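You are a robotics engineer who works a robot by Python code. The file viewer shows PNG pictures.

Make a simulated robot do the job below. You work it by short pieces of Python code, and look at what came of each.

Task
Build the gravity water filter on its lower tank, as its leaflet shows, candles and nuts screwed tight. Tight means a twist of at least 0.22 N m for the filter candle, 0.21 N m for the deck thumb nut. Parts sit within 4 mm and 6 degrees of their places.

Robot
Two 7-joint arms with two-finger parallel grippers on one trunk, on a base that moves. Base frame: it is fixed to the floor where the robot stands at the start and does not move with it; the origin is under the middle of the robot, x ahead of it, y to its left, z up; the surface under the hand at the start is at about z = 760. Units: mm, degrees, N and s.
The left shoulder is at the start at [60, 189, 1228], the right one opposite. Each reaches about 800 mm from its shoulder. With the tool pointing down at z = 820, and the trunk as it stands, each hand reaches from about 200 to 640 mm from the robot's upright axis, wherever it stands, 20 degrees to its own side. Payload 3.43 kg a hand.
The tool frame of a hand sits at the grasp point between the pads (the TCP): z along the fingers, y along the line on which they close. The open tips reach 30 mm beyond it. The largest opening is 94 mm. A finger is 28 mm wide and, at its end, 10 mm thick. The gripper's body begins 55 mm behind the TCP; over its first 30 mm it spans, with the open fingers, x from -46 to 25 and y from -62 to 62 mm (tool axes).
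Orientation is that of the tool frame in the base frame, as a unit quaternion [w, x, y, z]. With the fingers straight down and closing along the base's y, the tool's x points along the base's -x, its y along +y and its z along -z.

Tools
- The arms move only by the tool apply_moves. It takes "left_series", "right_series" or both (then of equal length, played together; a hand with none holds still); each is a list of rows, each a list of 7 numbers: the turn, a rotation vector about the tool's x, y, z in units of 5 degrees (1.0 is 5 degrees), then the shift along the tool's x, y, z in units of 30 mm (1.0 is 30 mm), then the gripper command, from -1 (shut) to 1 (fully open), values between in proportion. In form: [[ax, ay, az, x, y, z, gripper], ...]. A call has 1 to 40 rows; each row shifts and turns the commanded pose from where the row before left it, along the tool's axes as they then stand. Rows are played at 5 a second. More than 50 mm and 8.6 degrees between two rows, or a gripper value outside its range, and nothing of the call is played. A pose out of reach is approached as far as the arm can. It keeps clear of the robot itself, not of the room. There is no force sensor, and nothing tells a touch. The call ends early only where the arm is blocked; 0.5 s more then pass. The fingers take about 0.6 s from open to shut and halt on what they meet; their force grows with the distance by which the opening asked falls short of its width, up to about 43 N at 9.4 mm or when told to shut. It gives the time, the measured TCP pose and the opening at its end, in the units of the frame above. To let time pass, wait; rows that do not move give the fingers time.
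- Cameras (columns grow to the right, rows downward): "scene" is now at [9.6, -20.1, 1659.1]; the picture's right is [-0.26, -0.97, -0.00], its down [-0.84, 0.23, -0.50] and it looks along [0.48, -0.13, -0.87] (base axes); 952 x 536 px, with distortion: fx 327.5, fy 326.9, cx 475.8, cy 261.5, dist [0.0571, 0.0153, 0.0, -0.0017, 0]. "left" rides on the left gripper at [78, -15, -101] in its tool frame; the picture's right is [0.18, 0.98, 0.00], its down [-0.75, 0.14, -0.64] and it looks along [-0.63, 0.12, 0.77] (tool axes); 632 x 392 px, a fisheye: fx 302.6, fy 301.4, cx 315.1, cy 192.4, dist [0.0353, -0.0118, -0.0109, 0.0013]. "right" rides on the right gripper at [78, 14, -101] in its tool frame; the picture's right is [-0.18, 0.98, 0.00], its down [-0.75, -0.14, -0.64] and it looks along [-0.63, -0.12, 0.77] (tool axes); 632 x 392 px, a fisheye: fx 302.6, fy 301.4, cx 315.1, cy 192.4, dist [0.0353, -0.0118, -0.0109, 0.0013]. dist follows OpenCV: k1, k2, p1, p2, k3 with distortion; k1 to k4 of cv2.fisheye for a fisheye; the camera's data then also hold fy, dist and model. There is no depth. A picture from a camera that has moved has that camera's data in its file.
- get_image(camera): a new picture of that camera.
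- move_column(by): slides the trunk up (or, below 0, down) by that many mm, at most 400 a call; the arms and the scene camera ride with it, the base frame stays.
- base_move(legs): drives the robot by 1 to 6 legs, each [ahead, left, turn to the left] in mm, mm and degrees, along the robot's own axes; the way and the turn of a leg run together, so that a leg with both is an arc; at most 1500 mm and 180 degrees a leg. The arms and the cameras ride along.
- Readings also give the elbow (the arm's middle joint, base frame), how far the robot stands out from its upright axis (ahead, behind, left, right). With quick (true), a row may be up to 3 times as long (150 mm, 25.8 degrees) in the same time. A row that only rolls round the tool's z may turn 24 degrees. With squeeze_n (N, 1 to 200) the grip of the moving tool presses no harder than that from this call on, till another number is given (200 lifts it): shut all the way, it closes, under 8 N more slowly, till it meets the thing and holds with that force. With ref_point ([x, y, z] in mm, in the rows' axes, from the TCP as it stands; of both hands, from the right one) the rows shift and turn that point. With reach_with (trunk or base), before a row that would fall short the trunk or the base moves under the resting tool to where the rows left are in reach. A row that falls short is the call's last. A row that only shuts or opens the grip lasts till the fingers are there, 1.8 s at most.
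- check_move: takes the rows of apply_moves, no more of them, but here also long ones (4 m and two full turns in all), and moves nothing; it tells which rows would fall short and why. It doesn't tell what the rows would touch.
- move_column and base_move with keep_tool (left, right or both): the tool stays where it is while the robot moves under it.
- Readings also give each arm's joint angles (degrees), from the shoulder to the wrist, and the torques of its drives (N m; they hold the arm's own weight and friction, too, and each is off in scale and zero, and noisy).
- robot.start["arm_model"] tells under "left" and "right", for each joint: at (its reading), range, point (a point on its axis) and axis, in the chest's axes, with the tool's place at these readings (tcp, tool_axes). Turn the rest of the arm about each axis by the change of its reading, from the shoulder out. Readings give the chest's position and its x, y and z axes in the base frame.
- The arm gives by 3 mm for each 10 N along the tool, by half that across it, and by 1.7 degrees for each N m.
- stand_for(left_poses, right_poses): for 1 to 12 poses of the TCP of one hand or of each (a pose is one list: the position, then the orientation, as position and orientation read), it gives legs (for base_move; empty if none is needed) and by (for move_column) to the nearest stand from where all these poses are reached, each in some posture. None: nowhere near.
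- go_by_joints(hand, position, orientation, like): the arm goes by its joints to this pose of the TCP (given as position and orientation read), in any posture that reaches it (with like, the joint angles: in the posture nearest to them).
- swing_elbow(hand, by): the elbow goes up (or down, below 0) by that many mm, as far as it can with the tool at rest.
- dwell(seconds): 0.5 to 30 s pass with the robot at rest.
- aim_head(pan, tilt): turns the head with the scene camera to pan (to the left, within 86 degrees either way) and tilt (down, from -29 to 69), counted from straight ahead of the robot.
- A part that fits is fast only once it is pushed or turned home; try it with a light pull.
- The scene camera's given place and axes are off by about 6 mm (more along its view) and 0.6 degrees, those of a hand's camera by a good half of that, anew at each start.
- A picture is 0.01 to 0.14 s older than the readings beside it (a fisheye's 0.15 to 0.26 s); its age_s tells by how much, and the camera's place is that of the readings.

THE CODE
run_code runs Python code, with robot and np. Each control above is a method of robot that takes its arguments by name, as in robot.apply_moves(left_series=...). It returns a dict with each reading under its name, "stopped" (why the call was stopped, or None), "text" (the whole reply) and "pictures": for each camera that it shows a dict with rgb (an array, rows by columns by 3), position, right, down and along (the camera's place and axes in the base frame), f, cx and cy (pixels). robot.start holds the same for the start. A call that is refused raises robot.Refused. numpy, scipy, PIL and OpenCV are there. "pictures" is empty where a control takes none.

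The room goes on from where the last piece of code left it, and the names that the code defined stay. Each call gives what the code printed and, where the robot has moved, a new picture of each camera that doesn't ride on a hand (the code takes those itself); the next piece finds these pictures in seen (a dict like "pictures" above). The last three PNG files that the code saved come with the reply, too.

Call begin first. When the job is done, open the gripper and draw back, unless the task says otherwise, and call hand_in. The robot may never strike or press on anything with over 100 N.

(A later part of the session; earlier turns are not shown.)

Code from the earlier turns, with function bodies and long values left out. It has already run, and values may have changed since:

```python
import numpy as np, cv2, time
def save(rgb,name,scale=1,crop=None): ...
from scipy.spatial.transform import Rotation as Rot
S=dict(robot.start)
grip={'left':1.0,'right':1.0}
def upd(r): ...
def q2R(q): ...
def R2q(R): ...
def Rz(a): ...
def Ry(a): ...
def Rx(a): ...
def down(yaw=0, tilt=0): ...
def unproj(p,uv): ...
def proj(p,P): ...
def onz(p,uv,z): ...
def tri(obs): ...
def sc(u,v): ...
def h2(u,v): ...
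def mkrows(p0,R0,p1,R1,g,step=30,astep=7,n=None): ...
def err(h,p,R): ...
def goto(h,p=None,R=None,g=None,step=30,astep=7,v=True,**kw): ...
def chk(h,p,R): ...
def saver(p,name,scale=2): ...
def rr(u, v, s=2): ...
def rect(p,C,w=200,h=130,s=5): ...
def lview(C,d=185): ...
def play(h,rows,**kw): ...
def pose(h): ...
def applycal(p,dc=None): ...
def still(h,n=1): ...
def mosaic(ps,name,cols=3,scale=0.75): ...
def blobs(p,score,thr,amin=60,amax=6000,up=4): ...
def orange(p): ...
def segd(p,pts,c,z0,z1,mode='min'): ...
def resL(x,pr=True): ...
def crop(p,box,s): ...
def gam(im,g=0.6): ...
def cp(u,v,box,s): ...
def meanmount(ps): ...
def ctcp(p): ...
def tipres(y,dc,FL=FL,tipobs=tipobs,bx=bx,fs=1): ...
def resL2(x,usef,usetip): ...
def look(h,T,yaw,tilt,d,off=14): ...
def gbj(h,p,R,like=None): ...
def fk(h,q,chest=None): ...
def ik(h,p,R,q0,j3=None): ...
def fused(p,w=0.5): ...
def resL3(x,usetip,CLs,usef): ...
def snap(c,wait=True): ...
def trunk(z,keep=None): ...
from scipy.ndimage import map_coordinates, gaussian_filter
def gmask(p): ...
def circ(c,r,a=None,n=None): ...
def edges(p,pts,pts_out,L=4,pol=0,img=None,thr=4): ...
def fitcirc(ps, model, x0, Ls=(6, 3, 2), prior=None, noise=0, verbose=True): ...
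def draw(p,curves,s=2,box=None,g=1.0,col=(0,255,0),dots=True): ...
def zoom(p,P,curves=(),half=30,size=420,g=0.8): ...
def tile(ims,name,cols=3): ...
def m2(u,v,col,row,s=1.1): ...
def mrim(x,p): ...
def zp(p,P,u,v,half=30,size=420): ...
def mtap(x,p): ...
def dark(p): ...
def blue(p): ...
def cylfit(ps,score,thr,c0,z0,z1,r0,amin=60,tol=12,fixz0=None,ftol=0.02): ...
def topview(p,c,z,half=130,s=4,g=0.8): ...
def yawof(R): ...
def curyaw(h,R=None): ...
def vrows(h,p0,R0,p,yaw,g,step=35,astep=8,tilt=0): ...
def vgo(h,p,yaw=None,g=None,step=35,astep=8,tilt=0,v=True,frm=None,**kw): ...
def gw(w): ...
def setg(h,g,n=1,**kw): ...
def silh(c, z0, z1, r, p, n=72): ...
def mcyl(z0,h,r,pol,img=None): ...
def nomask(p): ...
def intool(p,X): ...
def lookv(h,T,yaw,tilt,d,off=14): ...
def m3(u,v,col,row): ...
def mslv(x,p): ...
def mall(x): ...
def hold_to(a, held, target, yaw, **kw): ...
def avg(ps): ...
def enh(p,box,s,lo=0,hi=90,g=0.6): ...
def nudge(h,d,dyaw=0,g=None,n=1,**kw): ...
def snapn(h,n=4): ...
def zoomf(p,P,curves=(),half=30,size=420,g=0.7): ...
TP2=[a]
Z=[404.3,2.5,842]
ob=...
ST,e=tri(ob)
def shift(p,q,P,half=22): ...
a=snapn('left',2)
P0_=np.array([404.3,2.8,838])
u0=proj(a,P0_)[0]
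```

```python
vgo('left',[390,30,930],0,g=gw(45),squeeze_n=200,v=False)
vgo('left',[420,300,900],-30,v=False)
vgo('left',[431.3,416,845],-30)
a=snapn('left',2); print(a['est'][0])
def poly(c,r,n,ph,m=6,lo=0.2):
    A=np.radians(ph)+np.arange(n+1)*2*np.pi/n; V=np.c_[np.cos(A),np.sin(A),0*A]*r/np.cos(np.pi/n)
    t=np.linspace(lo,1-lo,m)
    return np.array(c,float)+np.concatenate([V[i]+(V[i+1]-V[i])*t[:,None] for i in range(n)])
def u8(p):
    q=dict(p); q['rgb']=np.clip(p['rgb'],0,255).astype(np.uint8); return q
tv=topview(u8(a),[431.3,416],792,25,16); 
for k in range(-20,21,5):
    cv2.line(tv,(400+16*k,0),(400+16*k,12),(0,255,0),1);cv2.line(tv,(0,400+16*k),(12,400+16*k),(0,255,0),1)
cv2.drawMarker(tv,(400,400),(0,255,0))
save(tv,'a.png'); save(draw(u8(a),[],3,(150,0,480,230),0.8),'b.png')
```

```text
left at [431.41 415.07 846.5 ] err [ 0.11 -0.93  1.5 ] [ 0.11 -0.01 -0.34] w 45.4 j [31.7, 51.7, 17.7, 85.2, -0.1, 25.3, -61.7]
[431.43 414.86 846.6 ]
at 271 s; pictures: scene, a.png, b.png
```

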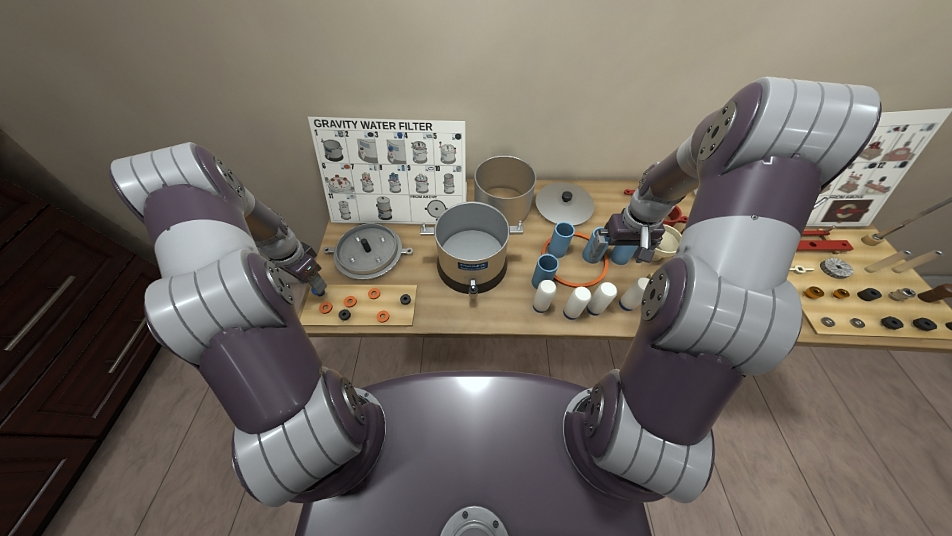

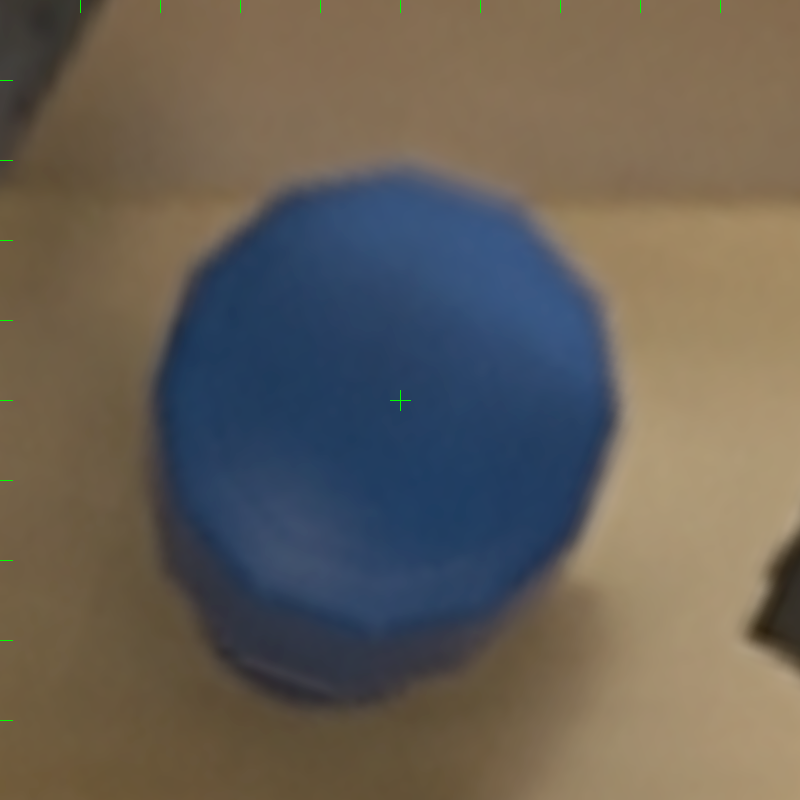

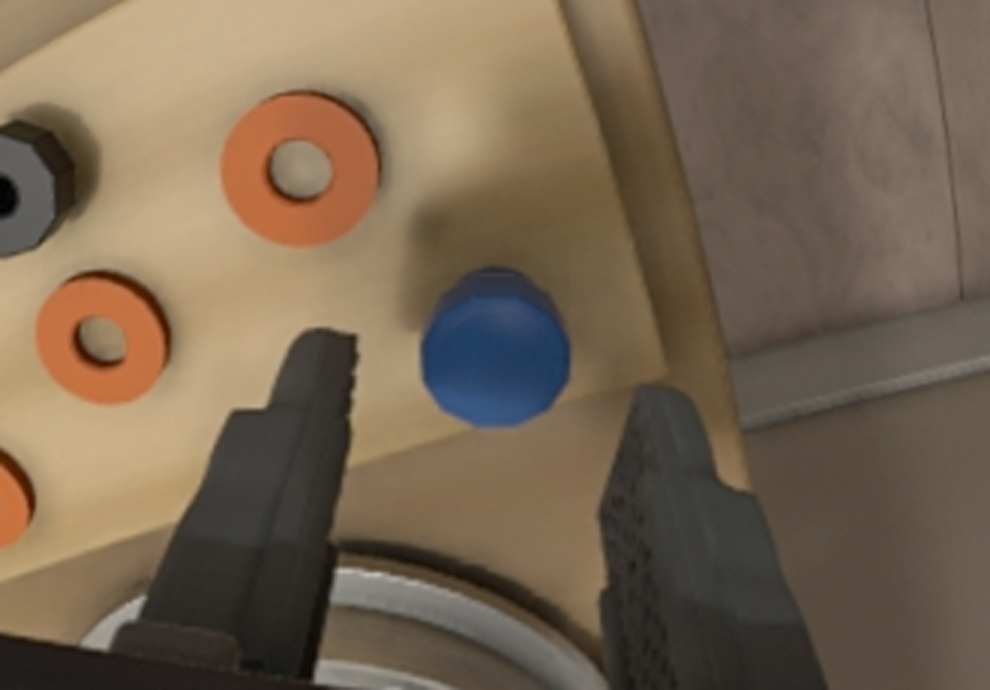

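```python
vgo('left',[431.3,416.7,808],-18.7,g=gw(38),frm=a['est'],step=12)
a=snapn('left',2); print(a['est'][0])
def regboard(p,names=(0,1,2,3)):
    OW=np.array([[426.75,273.55],[403.35,332.42],[386.83,390.9],[360.5,240.5]])
    img=orange(p)*255
    def m(x,q): return [silh(OW[k]+x[:2],768.6+x[2],773.35+x[2],15.5,q,48)+(-1,img) for k in names]
    return fitcirc([p],m,[0,0,0],(5,3,2))
regboard(a)
print(setg('left',-1,squeeze_n=30)); b=snapn('left',2); print(S['left_gripper_width'],b['est'][0]); off=regboard(b)
nudge('left',[0,0,40],n=4); c=snapn('left',2)
tile([draw(u8(p),[],4,(240,70,400,220),0.7) for p in (a,b,c)],'a.png',2)
```

```text
left at [431.6  417.07 806.9 ] err [ 0.3   0.37 -1.1 ] [0.23 0.   0.08] w 38.1 j [31.8, 57.7, 18.5, 81.1, -0.8, 22.7, -49.5]
[431.28 417.22 806.94]
fit [ 0.32  1.87 -0.86] n 192 med px 0.34 inl 0.91
28.3
28.3 [431.03 416.8  807.05]
fit [ 0.09  1.71 -0.82] n 192 med px 0.36 inl 0.88
at 276 s; pictures: scene, a.png
```

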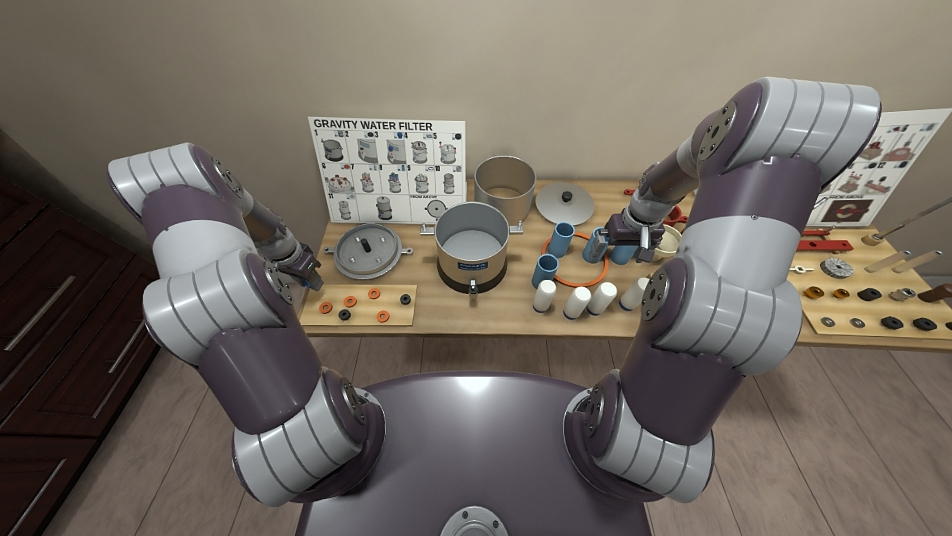

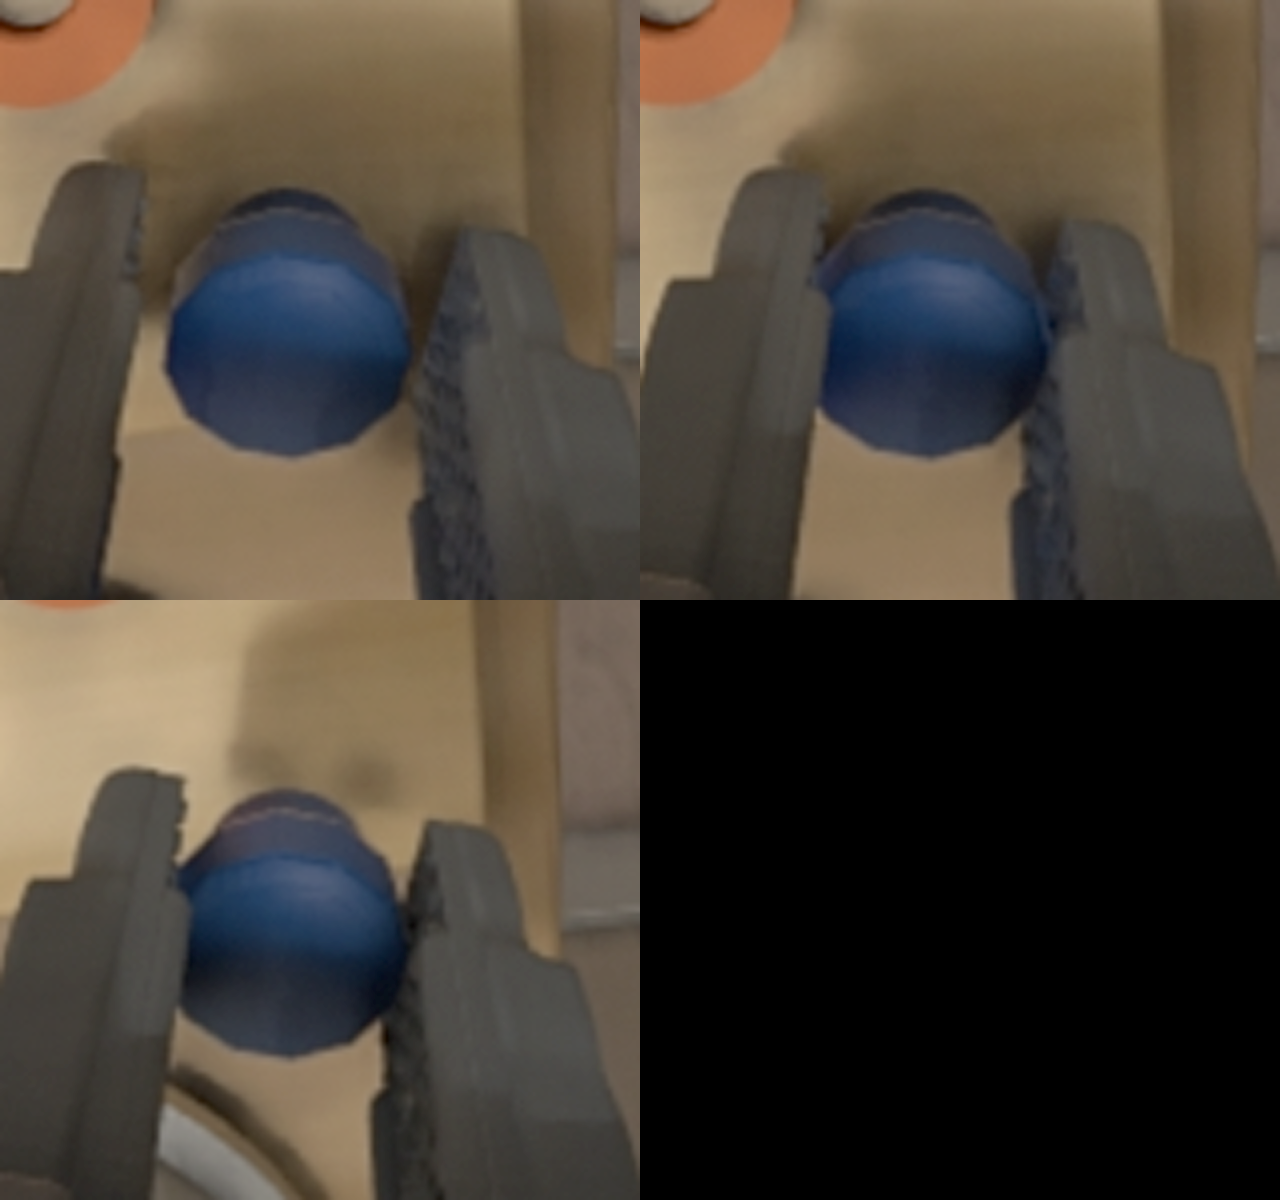

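```python
kt=onz(b,cp(928-640,355,(240,70),4),791.3); print(intool(b,kt))
HK=intool(b,np.r_[kt[:2],767.7]); print(HK)
vgo('left',[420,300,900],-18,v=False)
vgo('left',[392,40,925],0,v=False)
vgo('left',[404.6,3,910],0,step=15)
a=snapn('left',3); P,R=a['est']; print(P)
def show_align(a,curves,box=(250,60,390,200),s=7,name='a.png',g=0.6): save(draw(u8(a),curves,s,box,g),name)
show_align(a,[circ([404.6,3.05,836],11.5)[::3],circ([404.6,3.05,850],3)[::6],circ(P+R@HK,10)[::3],circ(P+R@HK+[0,0,23.6],14.4)[::3]])
```

```text
[ 0.48  0.3  15.75]
[ 0.53  0.13 39.35]
left at [403.92   3.38 910.5 ] err [-0.68  0.38  0.5 ] [-0.13  0.09  0.27] w 28.3 j [-28.0, 35.4, 21.5, 98.3, 0.2, 24.7, 28.3]
[403.8    3.35 910.84]
at 282 s; pictures: scene, a.png
```

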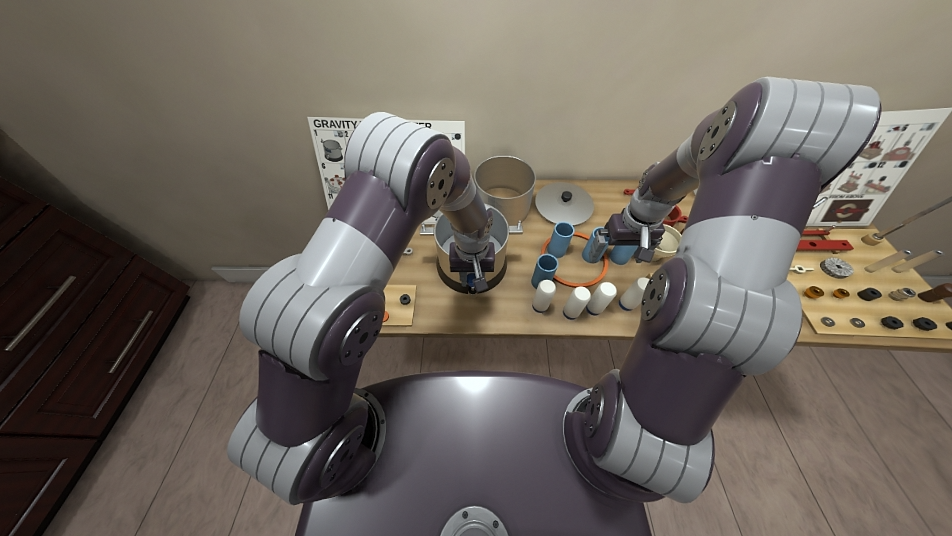

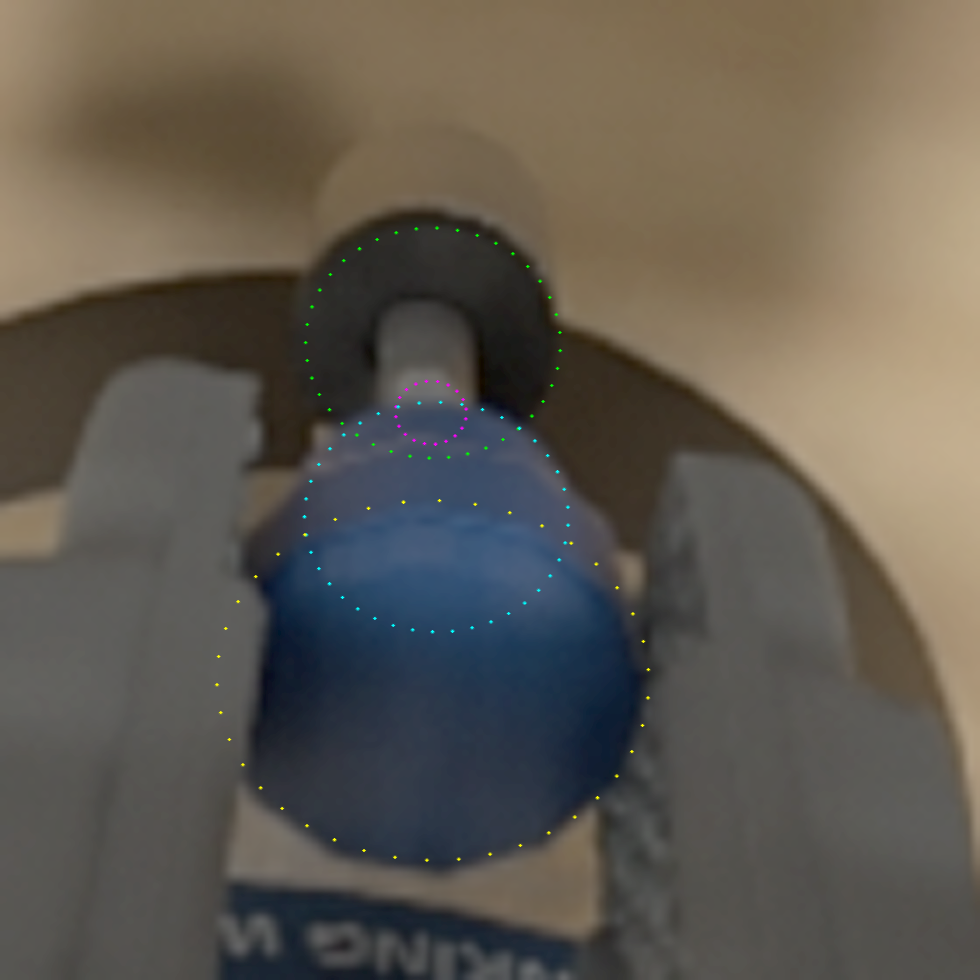

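```python
def jac(h):
    q=np.array(S[h+'_joint angles'],float); P,R,_=fk(h,q); J=np.zeros((6,7))
    for i in range(7):
        q2=q.copy(); q2[i]+=0.01; P2,R2,_=fk(h,q2)
        J[:3,i]=(P2-P)/1000/np.radians(0.01); J[3:,i]=Rot.from_matrix(R2@R.T).as_rotvec()/np.radians(0.01)
    return J
T0={}
def tare(h): T0[h]=np.array(S[h+'_joint torques'])
def force(h):
    J=jac(h); d=np.array(S[h+'_joint torques'])-T0[h]; w=1/np.array([.4,.5,.35,.3,.08,.08,.05])
    return -np.linalg.lstsq((J[:3].T)*w[:,None],d*w,rcond=None)[0]   # force on the tool
hold_to(a,HK,[404.3,2.6,853],0,step=8)
a=snapn('left',3); P,R=a['est']; print(P,P+R@HK); tare('left')
show_align(a,[circ([404.6,3.05,836],11.5)[::3],circ([404.6,3.05,832],11.5)[::3],circ(P+R@HK,10)[::3]])
print(np.array(TP2[1]['est'][0]))
```

```text
left at [404.89   3.64 891.1 ] err [ 0.05  1.18 -1.25] [ 0.04 -0.23 -0.09] w 28.3 j [-28.1, 37.8, 22.5, 97.0, -0.4, 22.4, 28.6]
[404.82   3.6  892.03] [404.36   3.74 852.68]
[398.82   2.86 900.21]
at 283 s; pictures: scene, a.png
```

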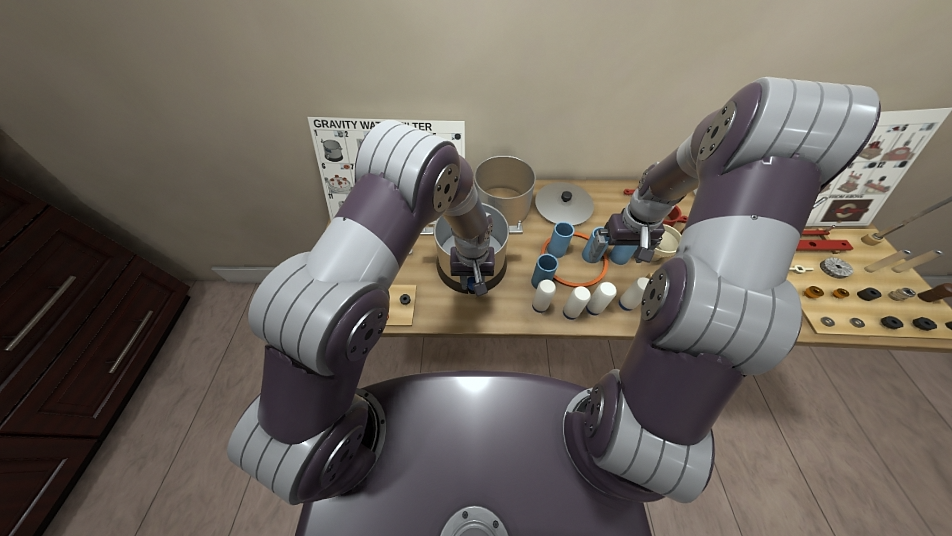

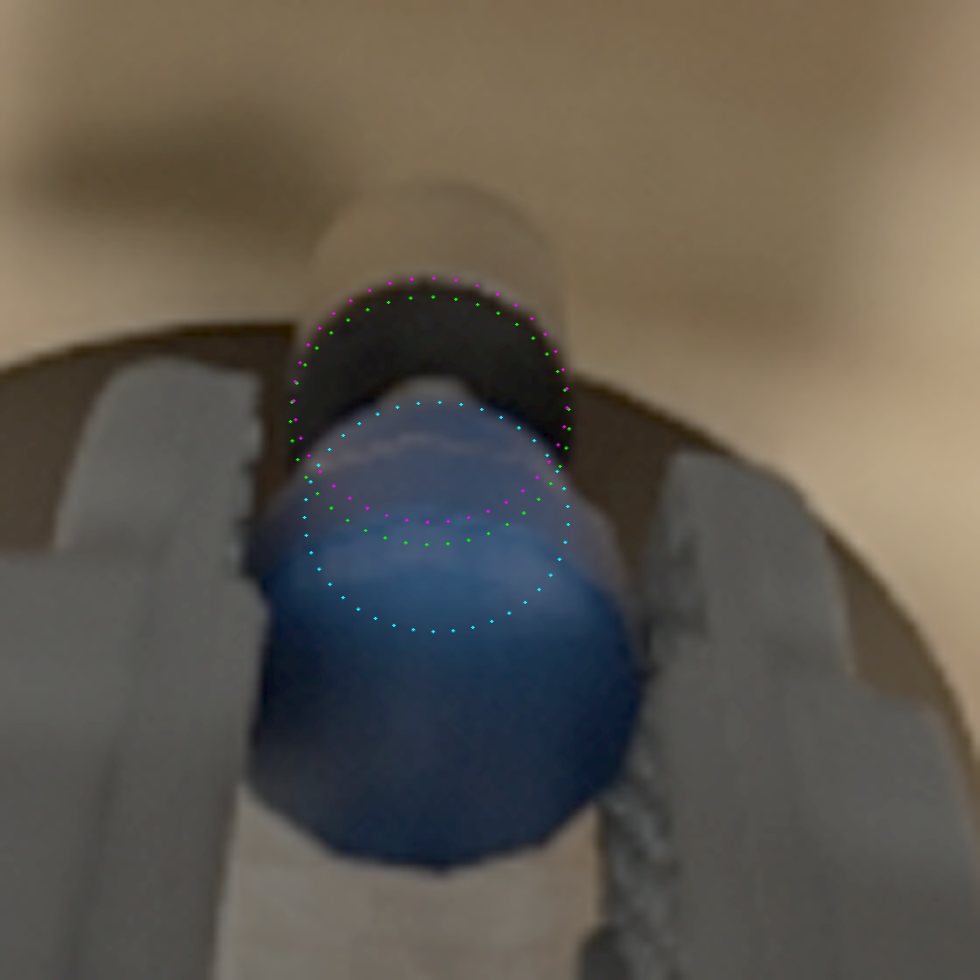

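```python
def feed(h,dz,n,fmax=8,d0=(0,0),dyaw=0):
    for i in range(n):
        nudge(h,[d0[0] if i==0 else 0,d0[1] if i==0 else 0,-dz],dyaw,n=2); F=force(h); print('  ',pose(h)[0],'F',F)
        if F[2]>fmax: return False
    return True
feed('left',2,9,8,(0.2,-0.3))
b=snapn('left',2); P,R=b['est']; print(P)
show_align(b,[circ([404.6,3.05,832],11.5)[::3],circ(P+R@HK,10)[::3]])
```

```text
[404.98   3.68 891.  ] F [-1.28 -0.1   3.39]
   [404.87   3.42 890.7 ] F [-1.74  3.2   8.63]
[404.76   3.15 892.33]
at 285 s; pictures: scene, a.png
```

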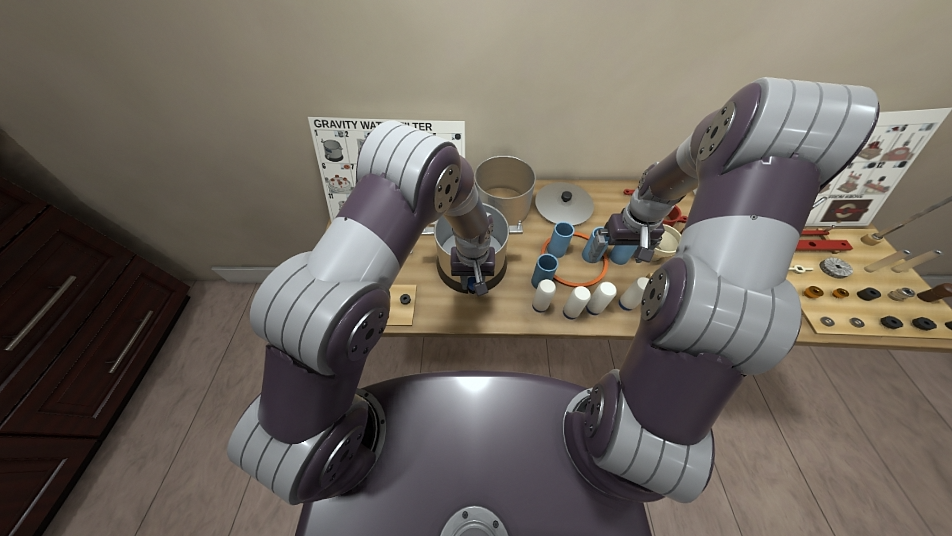

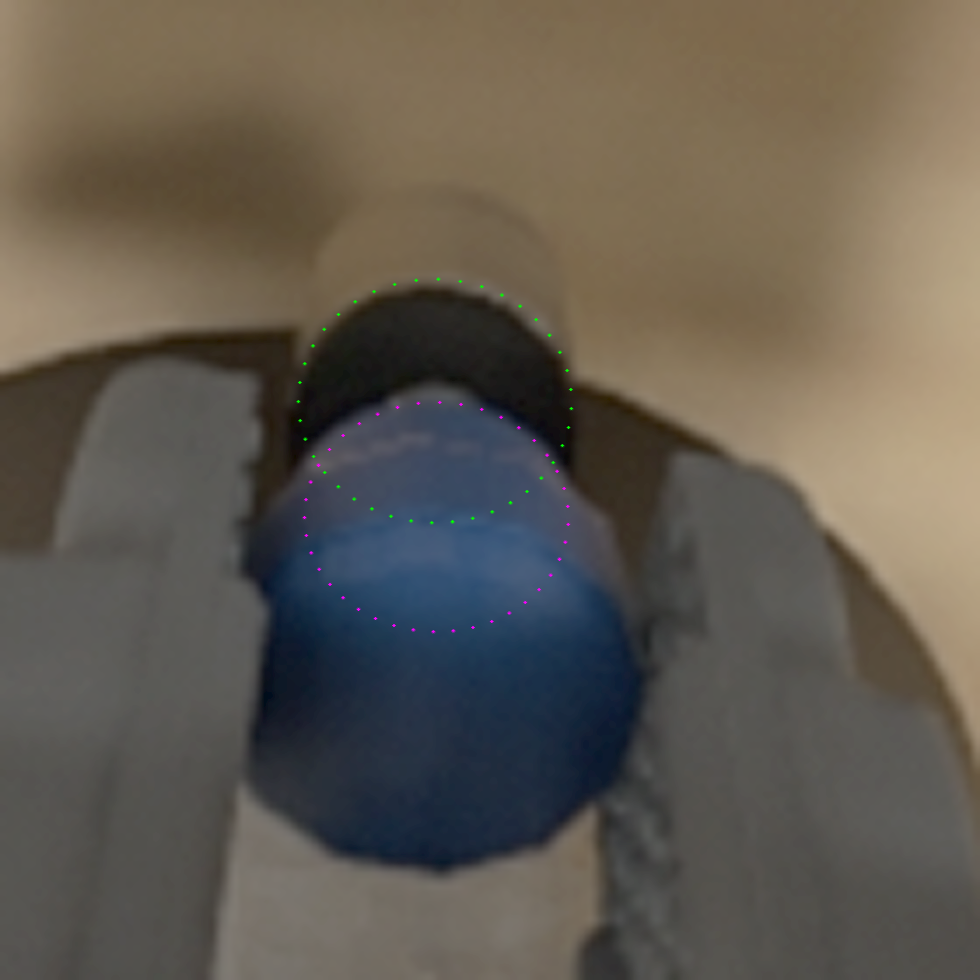

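```python
nudge('left',[0,0,2]); print(force('left'))
for p in ([350,-200,935],[400,-200,935]):
    print(ik('right',np.array(p,float),down(0),S['right_joint angles']))
vgo('right',[400,-260,960],0,g=-1,squeeze_n=200)
vgo('right',[360,-190,935],0)
r1=snapn('right',4); l1=snapn('left',2); print(S['left_gripper_width'])
P,R=l1['est']
save(u8(r1)['rgb'],'b.png',2)
cur=[circ([404.6,3.05,832],11.5)[::3],circ(P+R@HK,10)[::3],circ(P+R@HK+[0,0,23.6],14.4)[::3],np.array([P+R@[sx*14,sy*14.2,30] for sx in(-1,1) for sy in(-1,1)])]
tile([zoomf(r1,[404,3,850],cur,half=40,size=700),zoomf(r1,[404,3,850],[],half=40,size=700)],'a.png',2)
```

```text
[-1.79  0.59  3.13]
(array([  1.77,  30.06,   9.3 , 129.81,   0.02,  10.86,  -1.96]), np.float64(1.1368683772161603e-13))
(array([  1.49,  33.83,   9.3 , 118.16,   0.01,  18.75,  -1.67]), np.float64(1.7621459846850485e-12))
right at [ 400.19 -260.38  960.5 ] err [ 0.19 -0.38  0.5 ] [0.11 0.02 0.02] w 0.0 j [11.7, 27.3, 13.8, 114.6, 0.1, 24.3, -12.0]
right at [ 357.59 -191.25  936.6 ] err [-2.41 -1.25  1.6 ] [0.   0.   0.02] w 0.0 j [0.1, 24.3, 19.3, 122.7, -0.1, 13.6, -0.3]
28.3
at 288 s; pictures: scene, b.png, a.png
```

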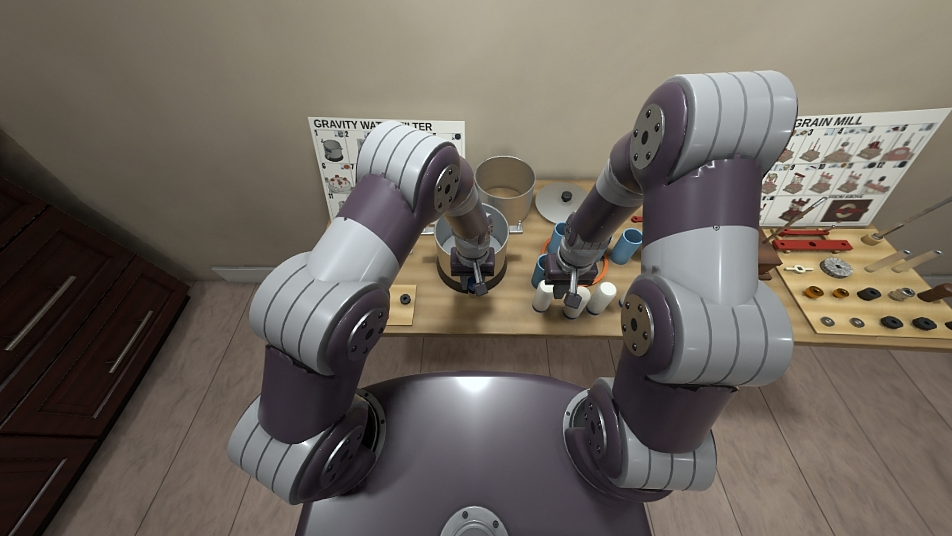

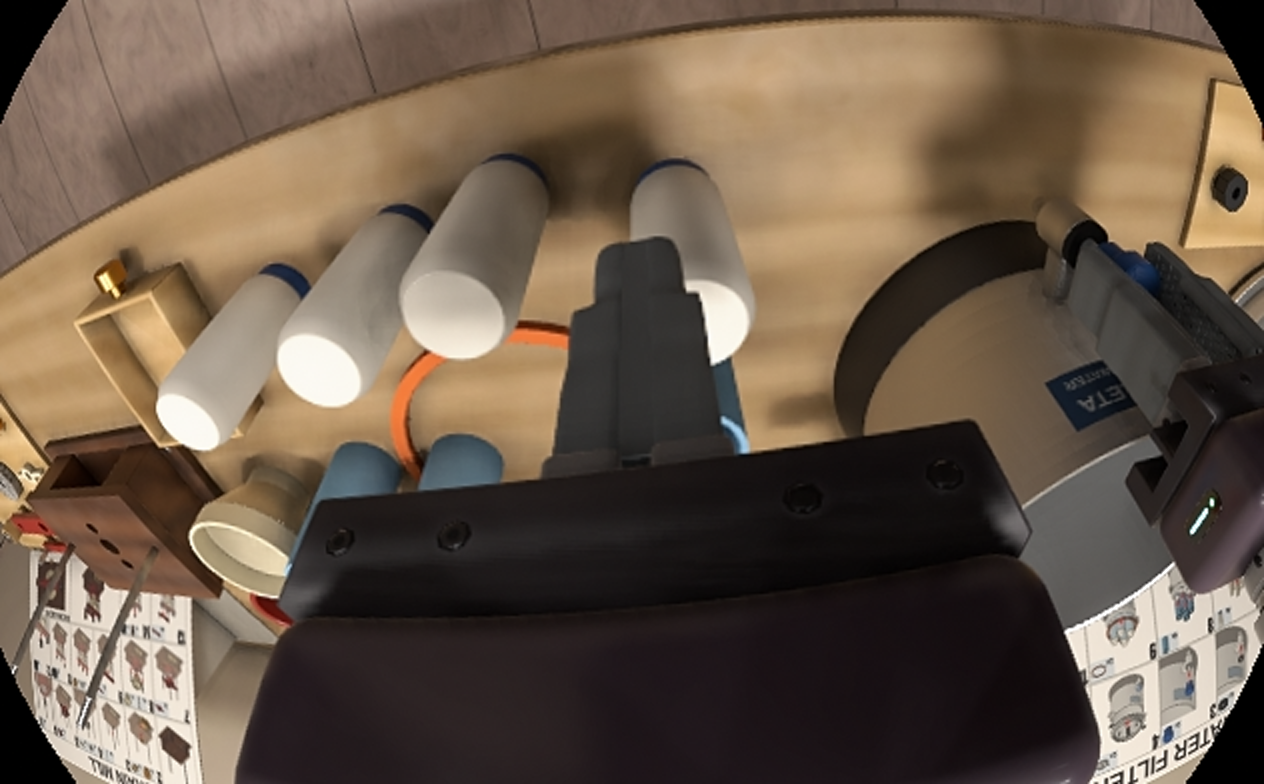

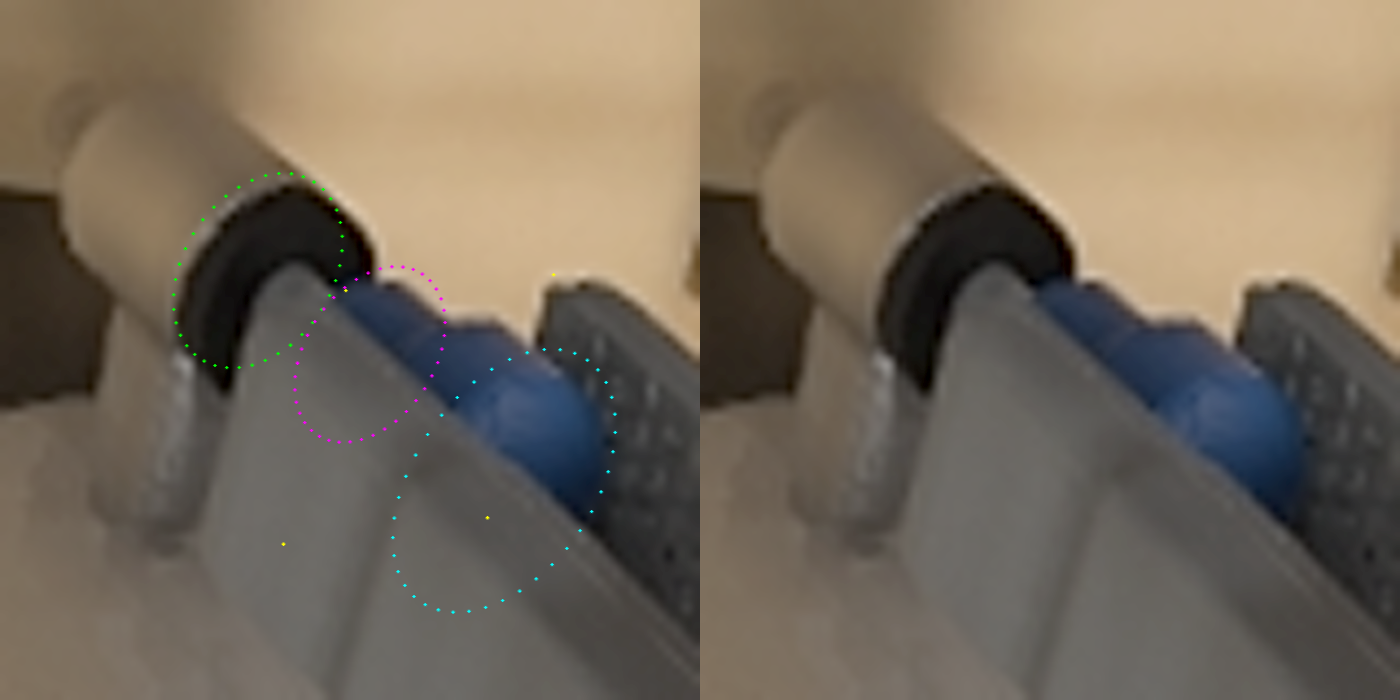

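```python
def sideview(p,c,z0,z1,half=25,s=14,g=0.7):
    # resample on the vertical plane through c that faces the camera; right in picture = +t
    d=np.array(c[:2])-p['position'][:2]; d/=np.linalg.norm(d); t=np.array([d[1],-d[0],0])
    xs=np.arange(int(2*half*s))/s-half; zs=z1-np.arange(int((z1-z0)*s))/s
    X,Zz=np.meshgrid(xs,zs); Pn=np.r_[c[:2],0]+X.reshape(-1,1)*t+Zz.reshape(-1,1)*np.array([0,0,1.])
    uv=proj(p,Pn).reshape(X.shape+(2,)).astype(np.float32)
    im=cv2.remap(p['rgb'].astype(np.float32),uv[...,0],uv[...,1],cv2.INTER_CUBIC)
    return im,xs,zs,t
def sideshow(p,c,z0,z1,half=25,s=14,marks=(),g=0.7):
    im,xs,zs,t=sideview(p,c,z0,z1,half,s); im=np.ascontiguousarray(gam(np.clip(im,0,255),g))
    for m in marks:
        u=int(round((m+half)*s)); im[::4,u]=(0,255,0)
    for z in range(int(np.ceil(z0/10))*10,int(z1),10):
        v=int((z1-z)*s); cv2.putText(im,str(z),(2,v),0,0.5,(255,255,0),1); im[min(v,len(im)-1),:40]=(255,255,0)
    return im
def sideedge(p,c,za,zb,x0,L=3,ch=None):
    im,xs,zs,t=sideview(p,c,za,zb,abs(x0)+L+2,10); pr=im.mean(0); g=np.gradient(gaussian_filter(pr,(2,0)),axis=0); g=np.linalg.norm(g,axis=1)
    m=np.abs(xs-x0)<L; return xs[m][g[m].argmax()]
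c0=[404.6,3.05]
save(np.hstack([sideshow(r1,c0,805,890,25,12,(-14.4,-11.5,-10,0,10,11.5,14.4)),sideshow(l1,c0,805,890,25,12,(-14.4,-11.5,-10,0,10,11.5,14.4))]),'a.png')
print('t',sideview(r1,c0,800,810)[3],sideview(l1,c0,800,810)[3], 'knob pred',P+R@HK)
for n,za,zb,x0 in [('tap',818,830,-11.5),('tap+',815,825,11.5),('washer',832.5,835.5,-11.5),('neck',853,860,-8.5),('head',866,873,-13)]: print(n,sideedge(r1,c0,za,zb,x0))
```

```text
t [ 0.82 -0.57  0.  ] [ 0.15 -0.99  0.  ] knob pred [403.4    3.68 851.66]
tap -11.5
tap+ 12.0
washer -11.3
neck -9.5
head -13.3
at 288 s; pictures: a.png
```

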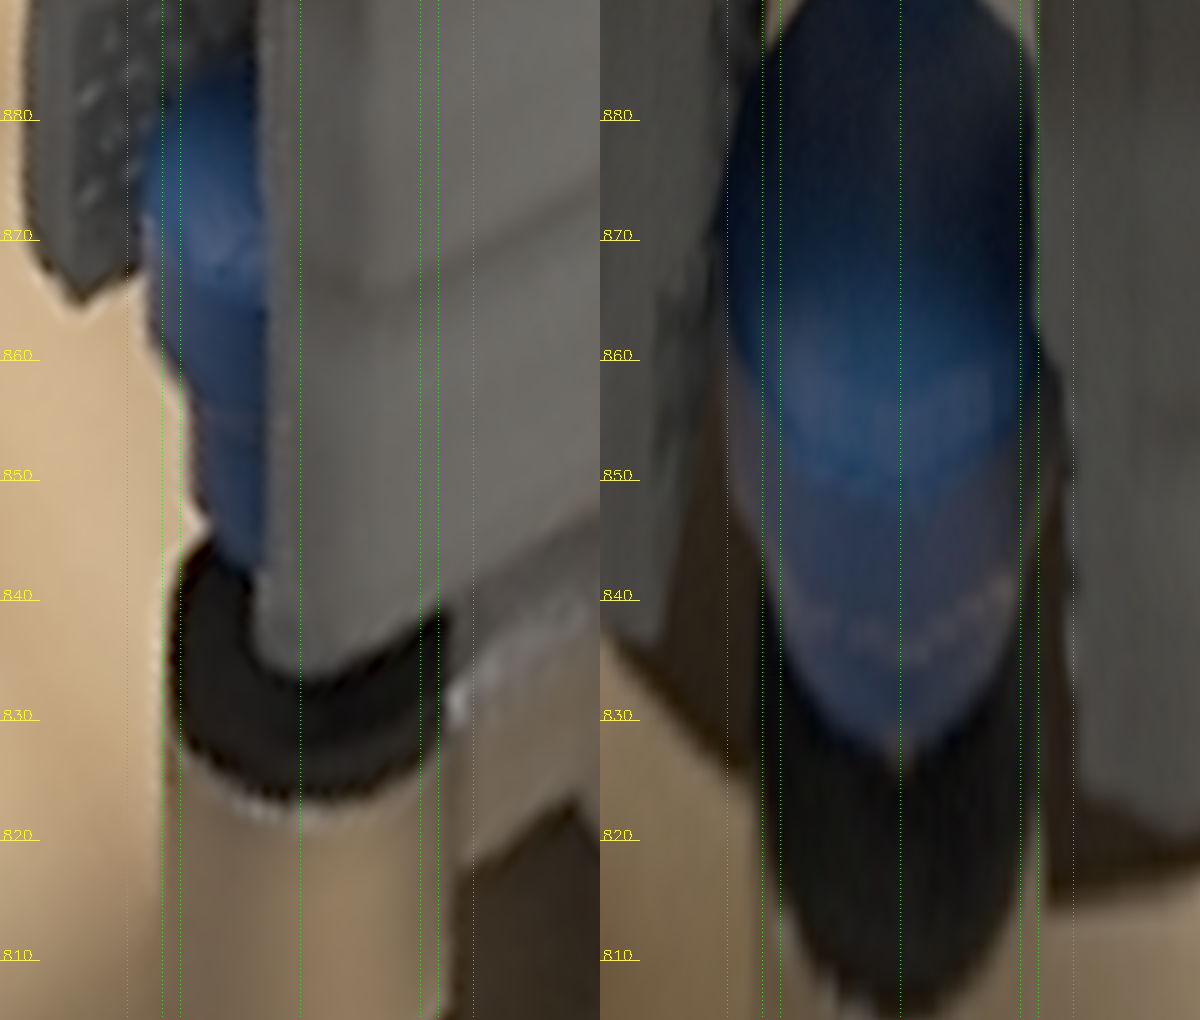

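```python
def rcheck():
    r1=snapn('right',3); v={n:sideedge(r1,c0,za,zb,x0,2.5) for n,za,zb,x0 in [('tap',818,830,-11.5),('tap+',815,825,11.5),('neck',854,860,-10.2),('head',867,874,-14)]}
    print(v,'off t',v['head']+14.47-(v['tap']+v['tap+'])/2); return r1
nudge('left',[0,0,3.5],n=2); nudge('left',[-1.4,-0.4,0],n=2); r1=rcheck(); l1=snapn('left',2); print(l1['est'][0]); tare('left')
save(np.hstack([sideshow(r1,c0,805,890,25,12,(-14.4,-11.5,-10,0,10,11.5,14.4)),sideshow(l1,c0,805,890,25,12,(-14.4,-11.5,-10,0,10,11.5,14.4))]),'a.png')
```

```text
{'tap': np.float64(-11.5), 'tap+': np.float64(12.0), 'neck': np.float64(-8.799999999999999), 'head': np.float64(-12.8)} off t 1.42
[404.33   3.19 892.59]
at 290 s; pictures: scene, a.png
```

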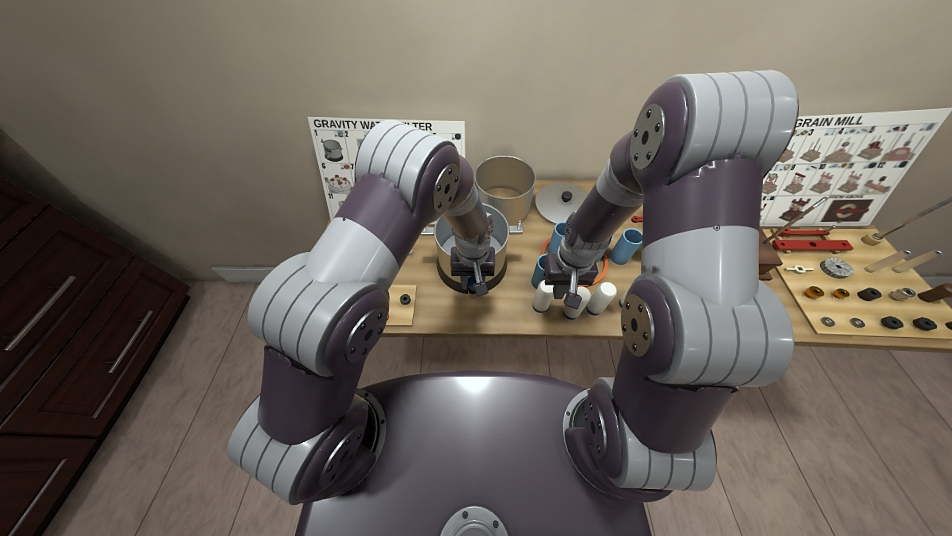

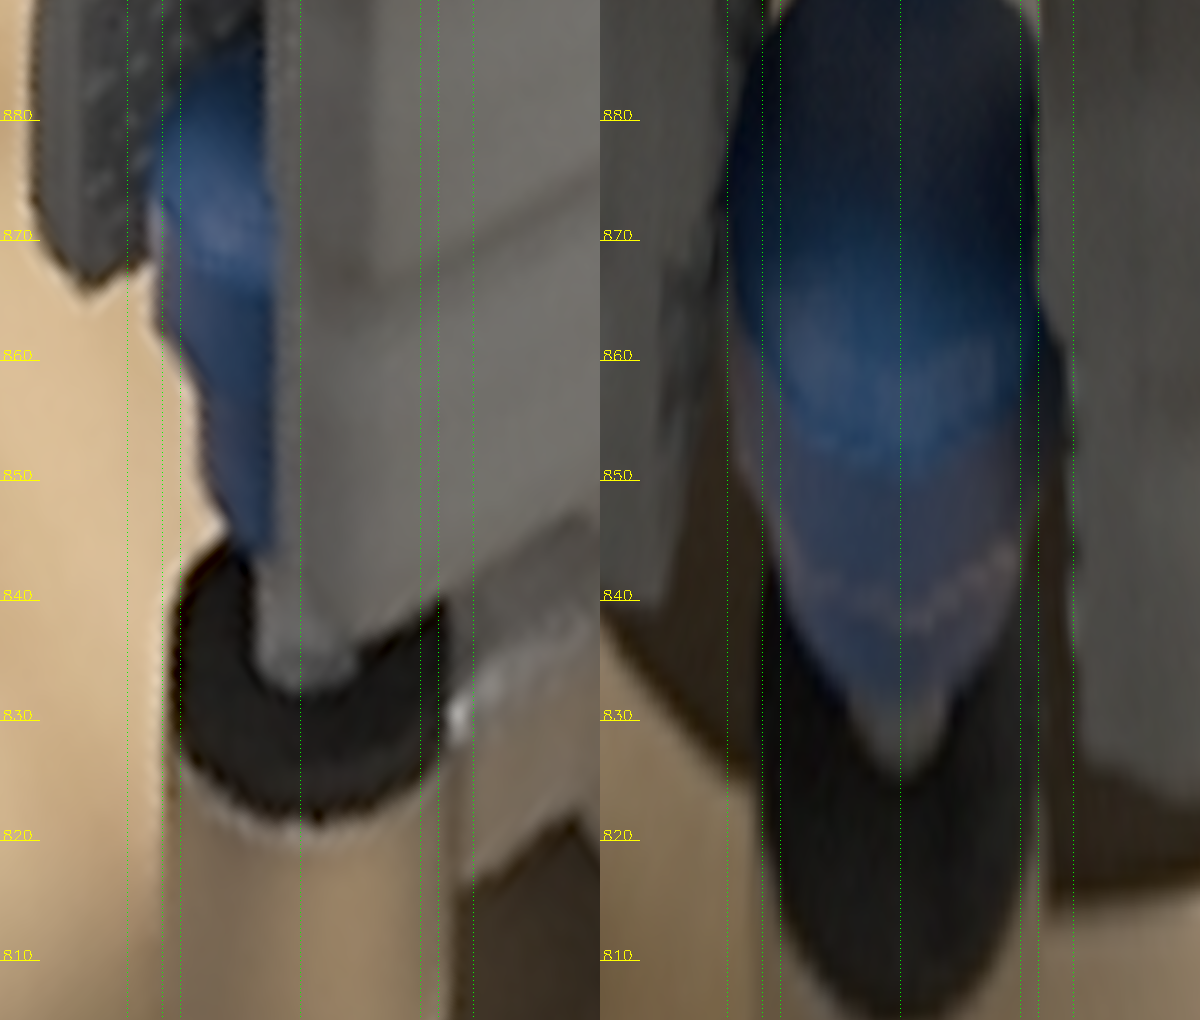

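```python
def hop(h,d,up=6,dyaw=0,n=2):
    R=pose(h)[1]; d=np.array(d,float)
    v1=R.T@np.array([d[0],d[1],up])/30; v2=R.T@np.array([0,0,d[2]-up])/30/n
    rv=R.T@np.array([0,0,dyaw])/5
    if dyaw: v2=Rot.from_rotvec(rv*5,degrees=True).as_matrix().T@v2
    return play(h,[[*map(float,rv),*map(float,v1),grip[h]]]+[[0,0,0,*map(float,v2),grip[h]]]*n)
def lcheck():
    l1=snapn('left',3); v={n:sideedge(l1,c0,za,zb,x0,2) for n,za,zb,x0 in [('head',854,860,-14.3),('w-',824,830,-11.5),('w+',822,828,11.8)]}
    print(v,l1['est'][0]); return l1
hop('left',[-1.6,0,0.5]); r1=rcheck(); l1=lcheck()
save(np.hstack([sideshow(r1,c0,805,890,25,12,(-14.4,-11.5,-10,0,10,11.5,14.4)),sideshow(l1,c0,805,890,25,12,(-14.4,-11.5,-10,0,10,11.5,14.4))]),'a.png')
```

```text
{'tap': np.float64(-11.4), 'tap+': np.float64(12.0), 'neck': np.float64(-10.399999999999999), 'head': np.float64(-14.2)} off t -0.029999999999998472
{'head': np.float64(-13.9), 'w-': np.float64(-11.2), 'w+': np.float64(11.7)} [402.74   2.4  893.4 ]
at 292 s; pictures: scene, a.png
```

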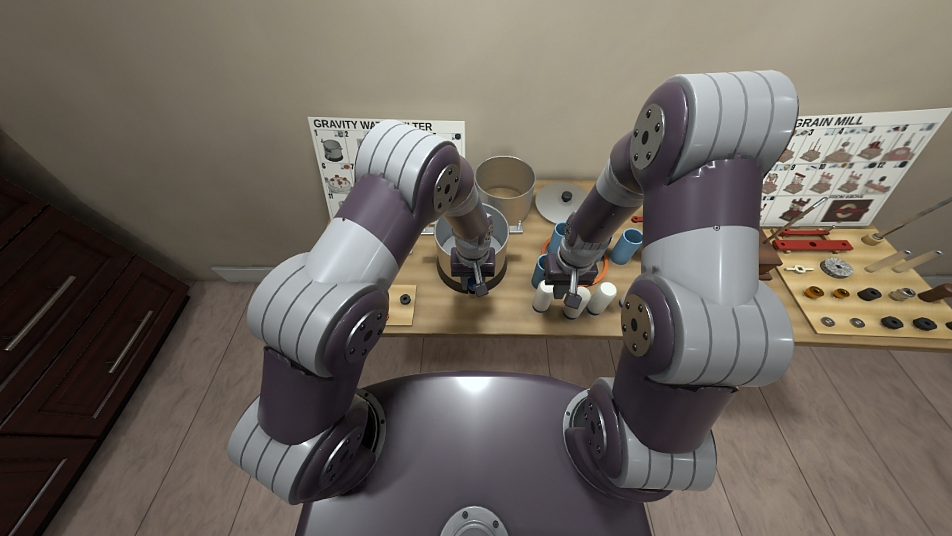

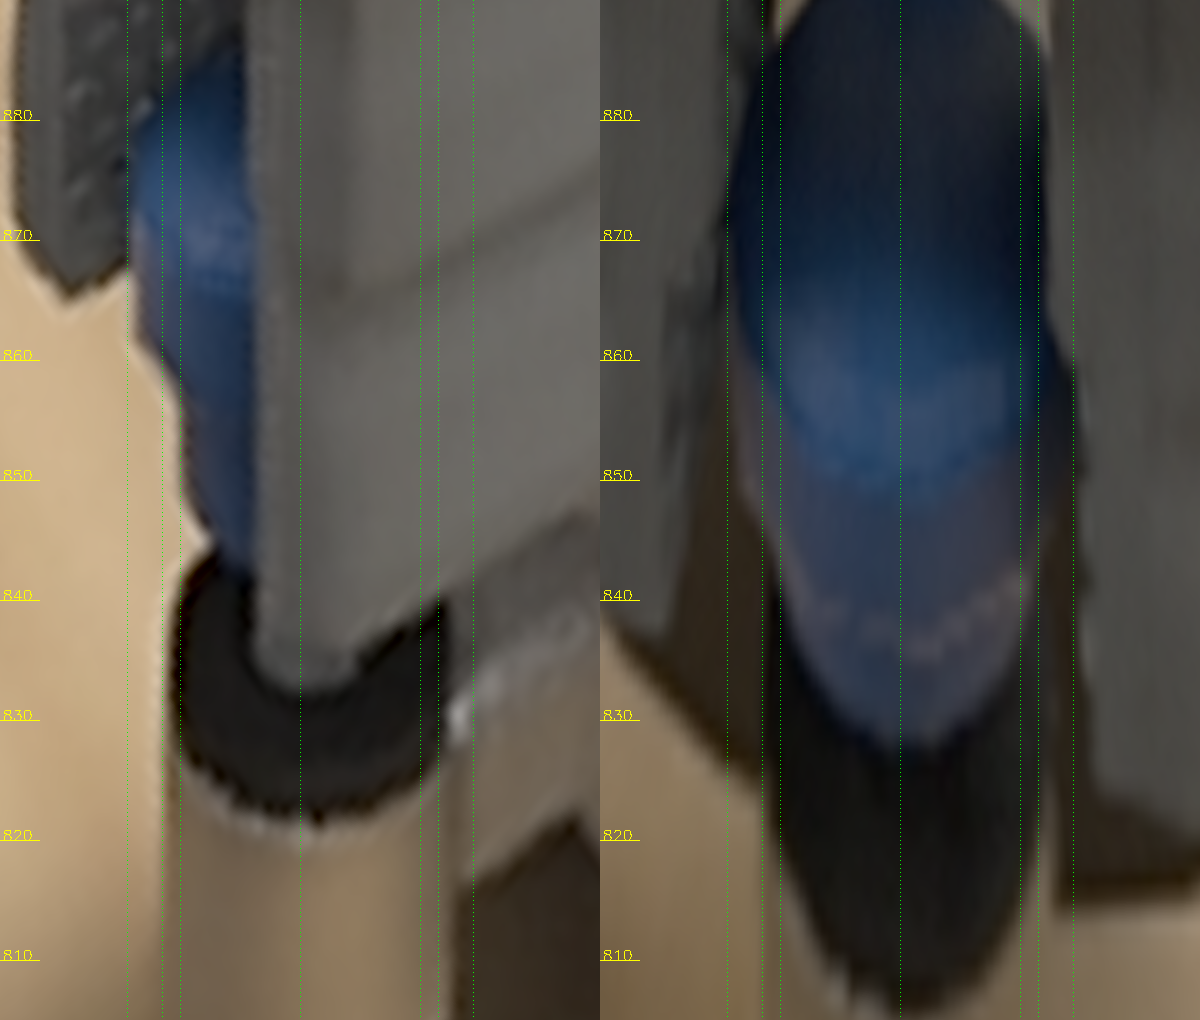

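```python
tare('left'); ok=feed('left',2,10,8); r1=rcheck(); l1=lcheck()
save(np.hstack([sideshow(r1,c0,805,890,25,12,(-14.4,-11.5,-10,0,10,11.5,14.4)),sideshow(l1,c0,805,890,25,12,(-14.4,-11.5,-10,0,10,11.5,14.4))]),'a.png')
```

```text
[403.38   1.99 890.7 ] F [-0.12  0.42  0.17]
   [403.85   2.71 889.4 ] F [0.96 0.24 0.03]
   [403.22   2.68 887.4 ] F [0.82 1.36 1.93]
   [403.43   2.97 887.  ] F [0.24 2.46 4.85]
   [403.59   2.28 885.  ] F [-0.09  2.62  5.43]
   [403.01   3.78 883.5 ] F [-0.58  2.53  7.66]
   [403.23   3.22 883.3 ] F [-0.93  3.03 10.32]
{'tap': np.float64(-10.7), 'tap+': np.float64(12.8), 'neck': np.float64(-12.6), 'head': np.float64(-12.8)} off t 0.6199999999999992
{'head': np.float64(-16.0), 'w-': np.float64(-11.2), 'w+': np.float64(11.2)} [403.25   2.96 883.03]
at 298 s; pictures: scene, a.png
```

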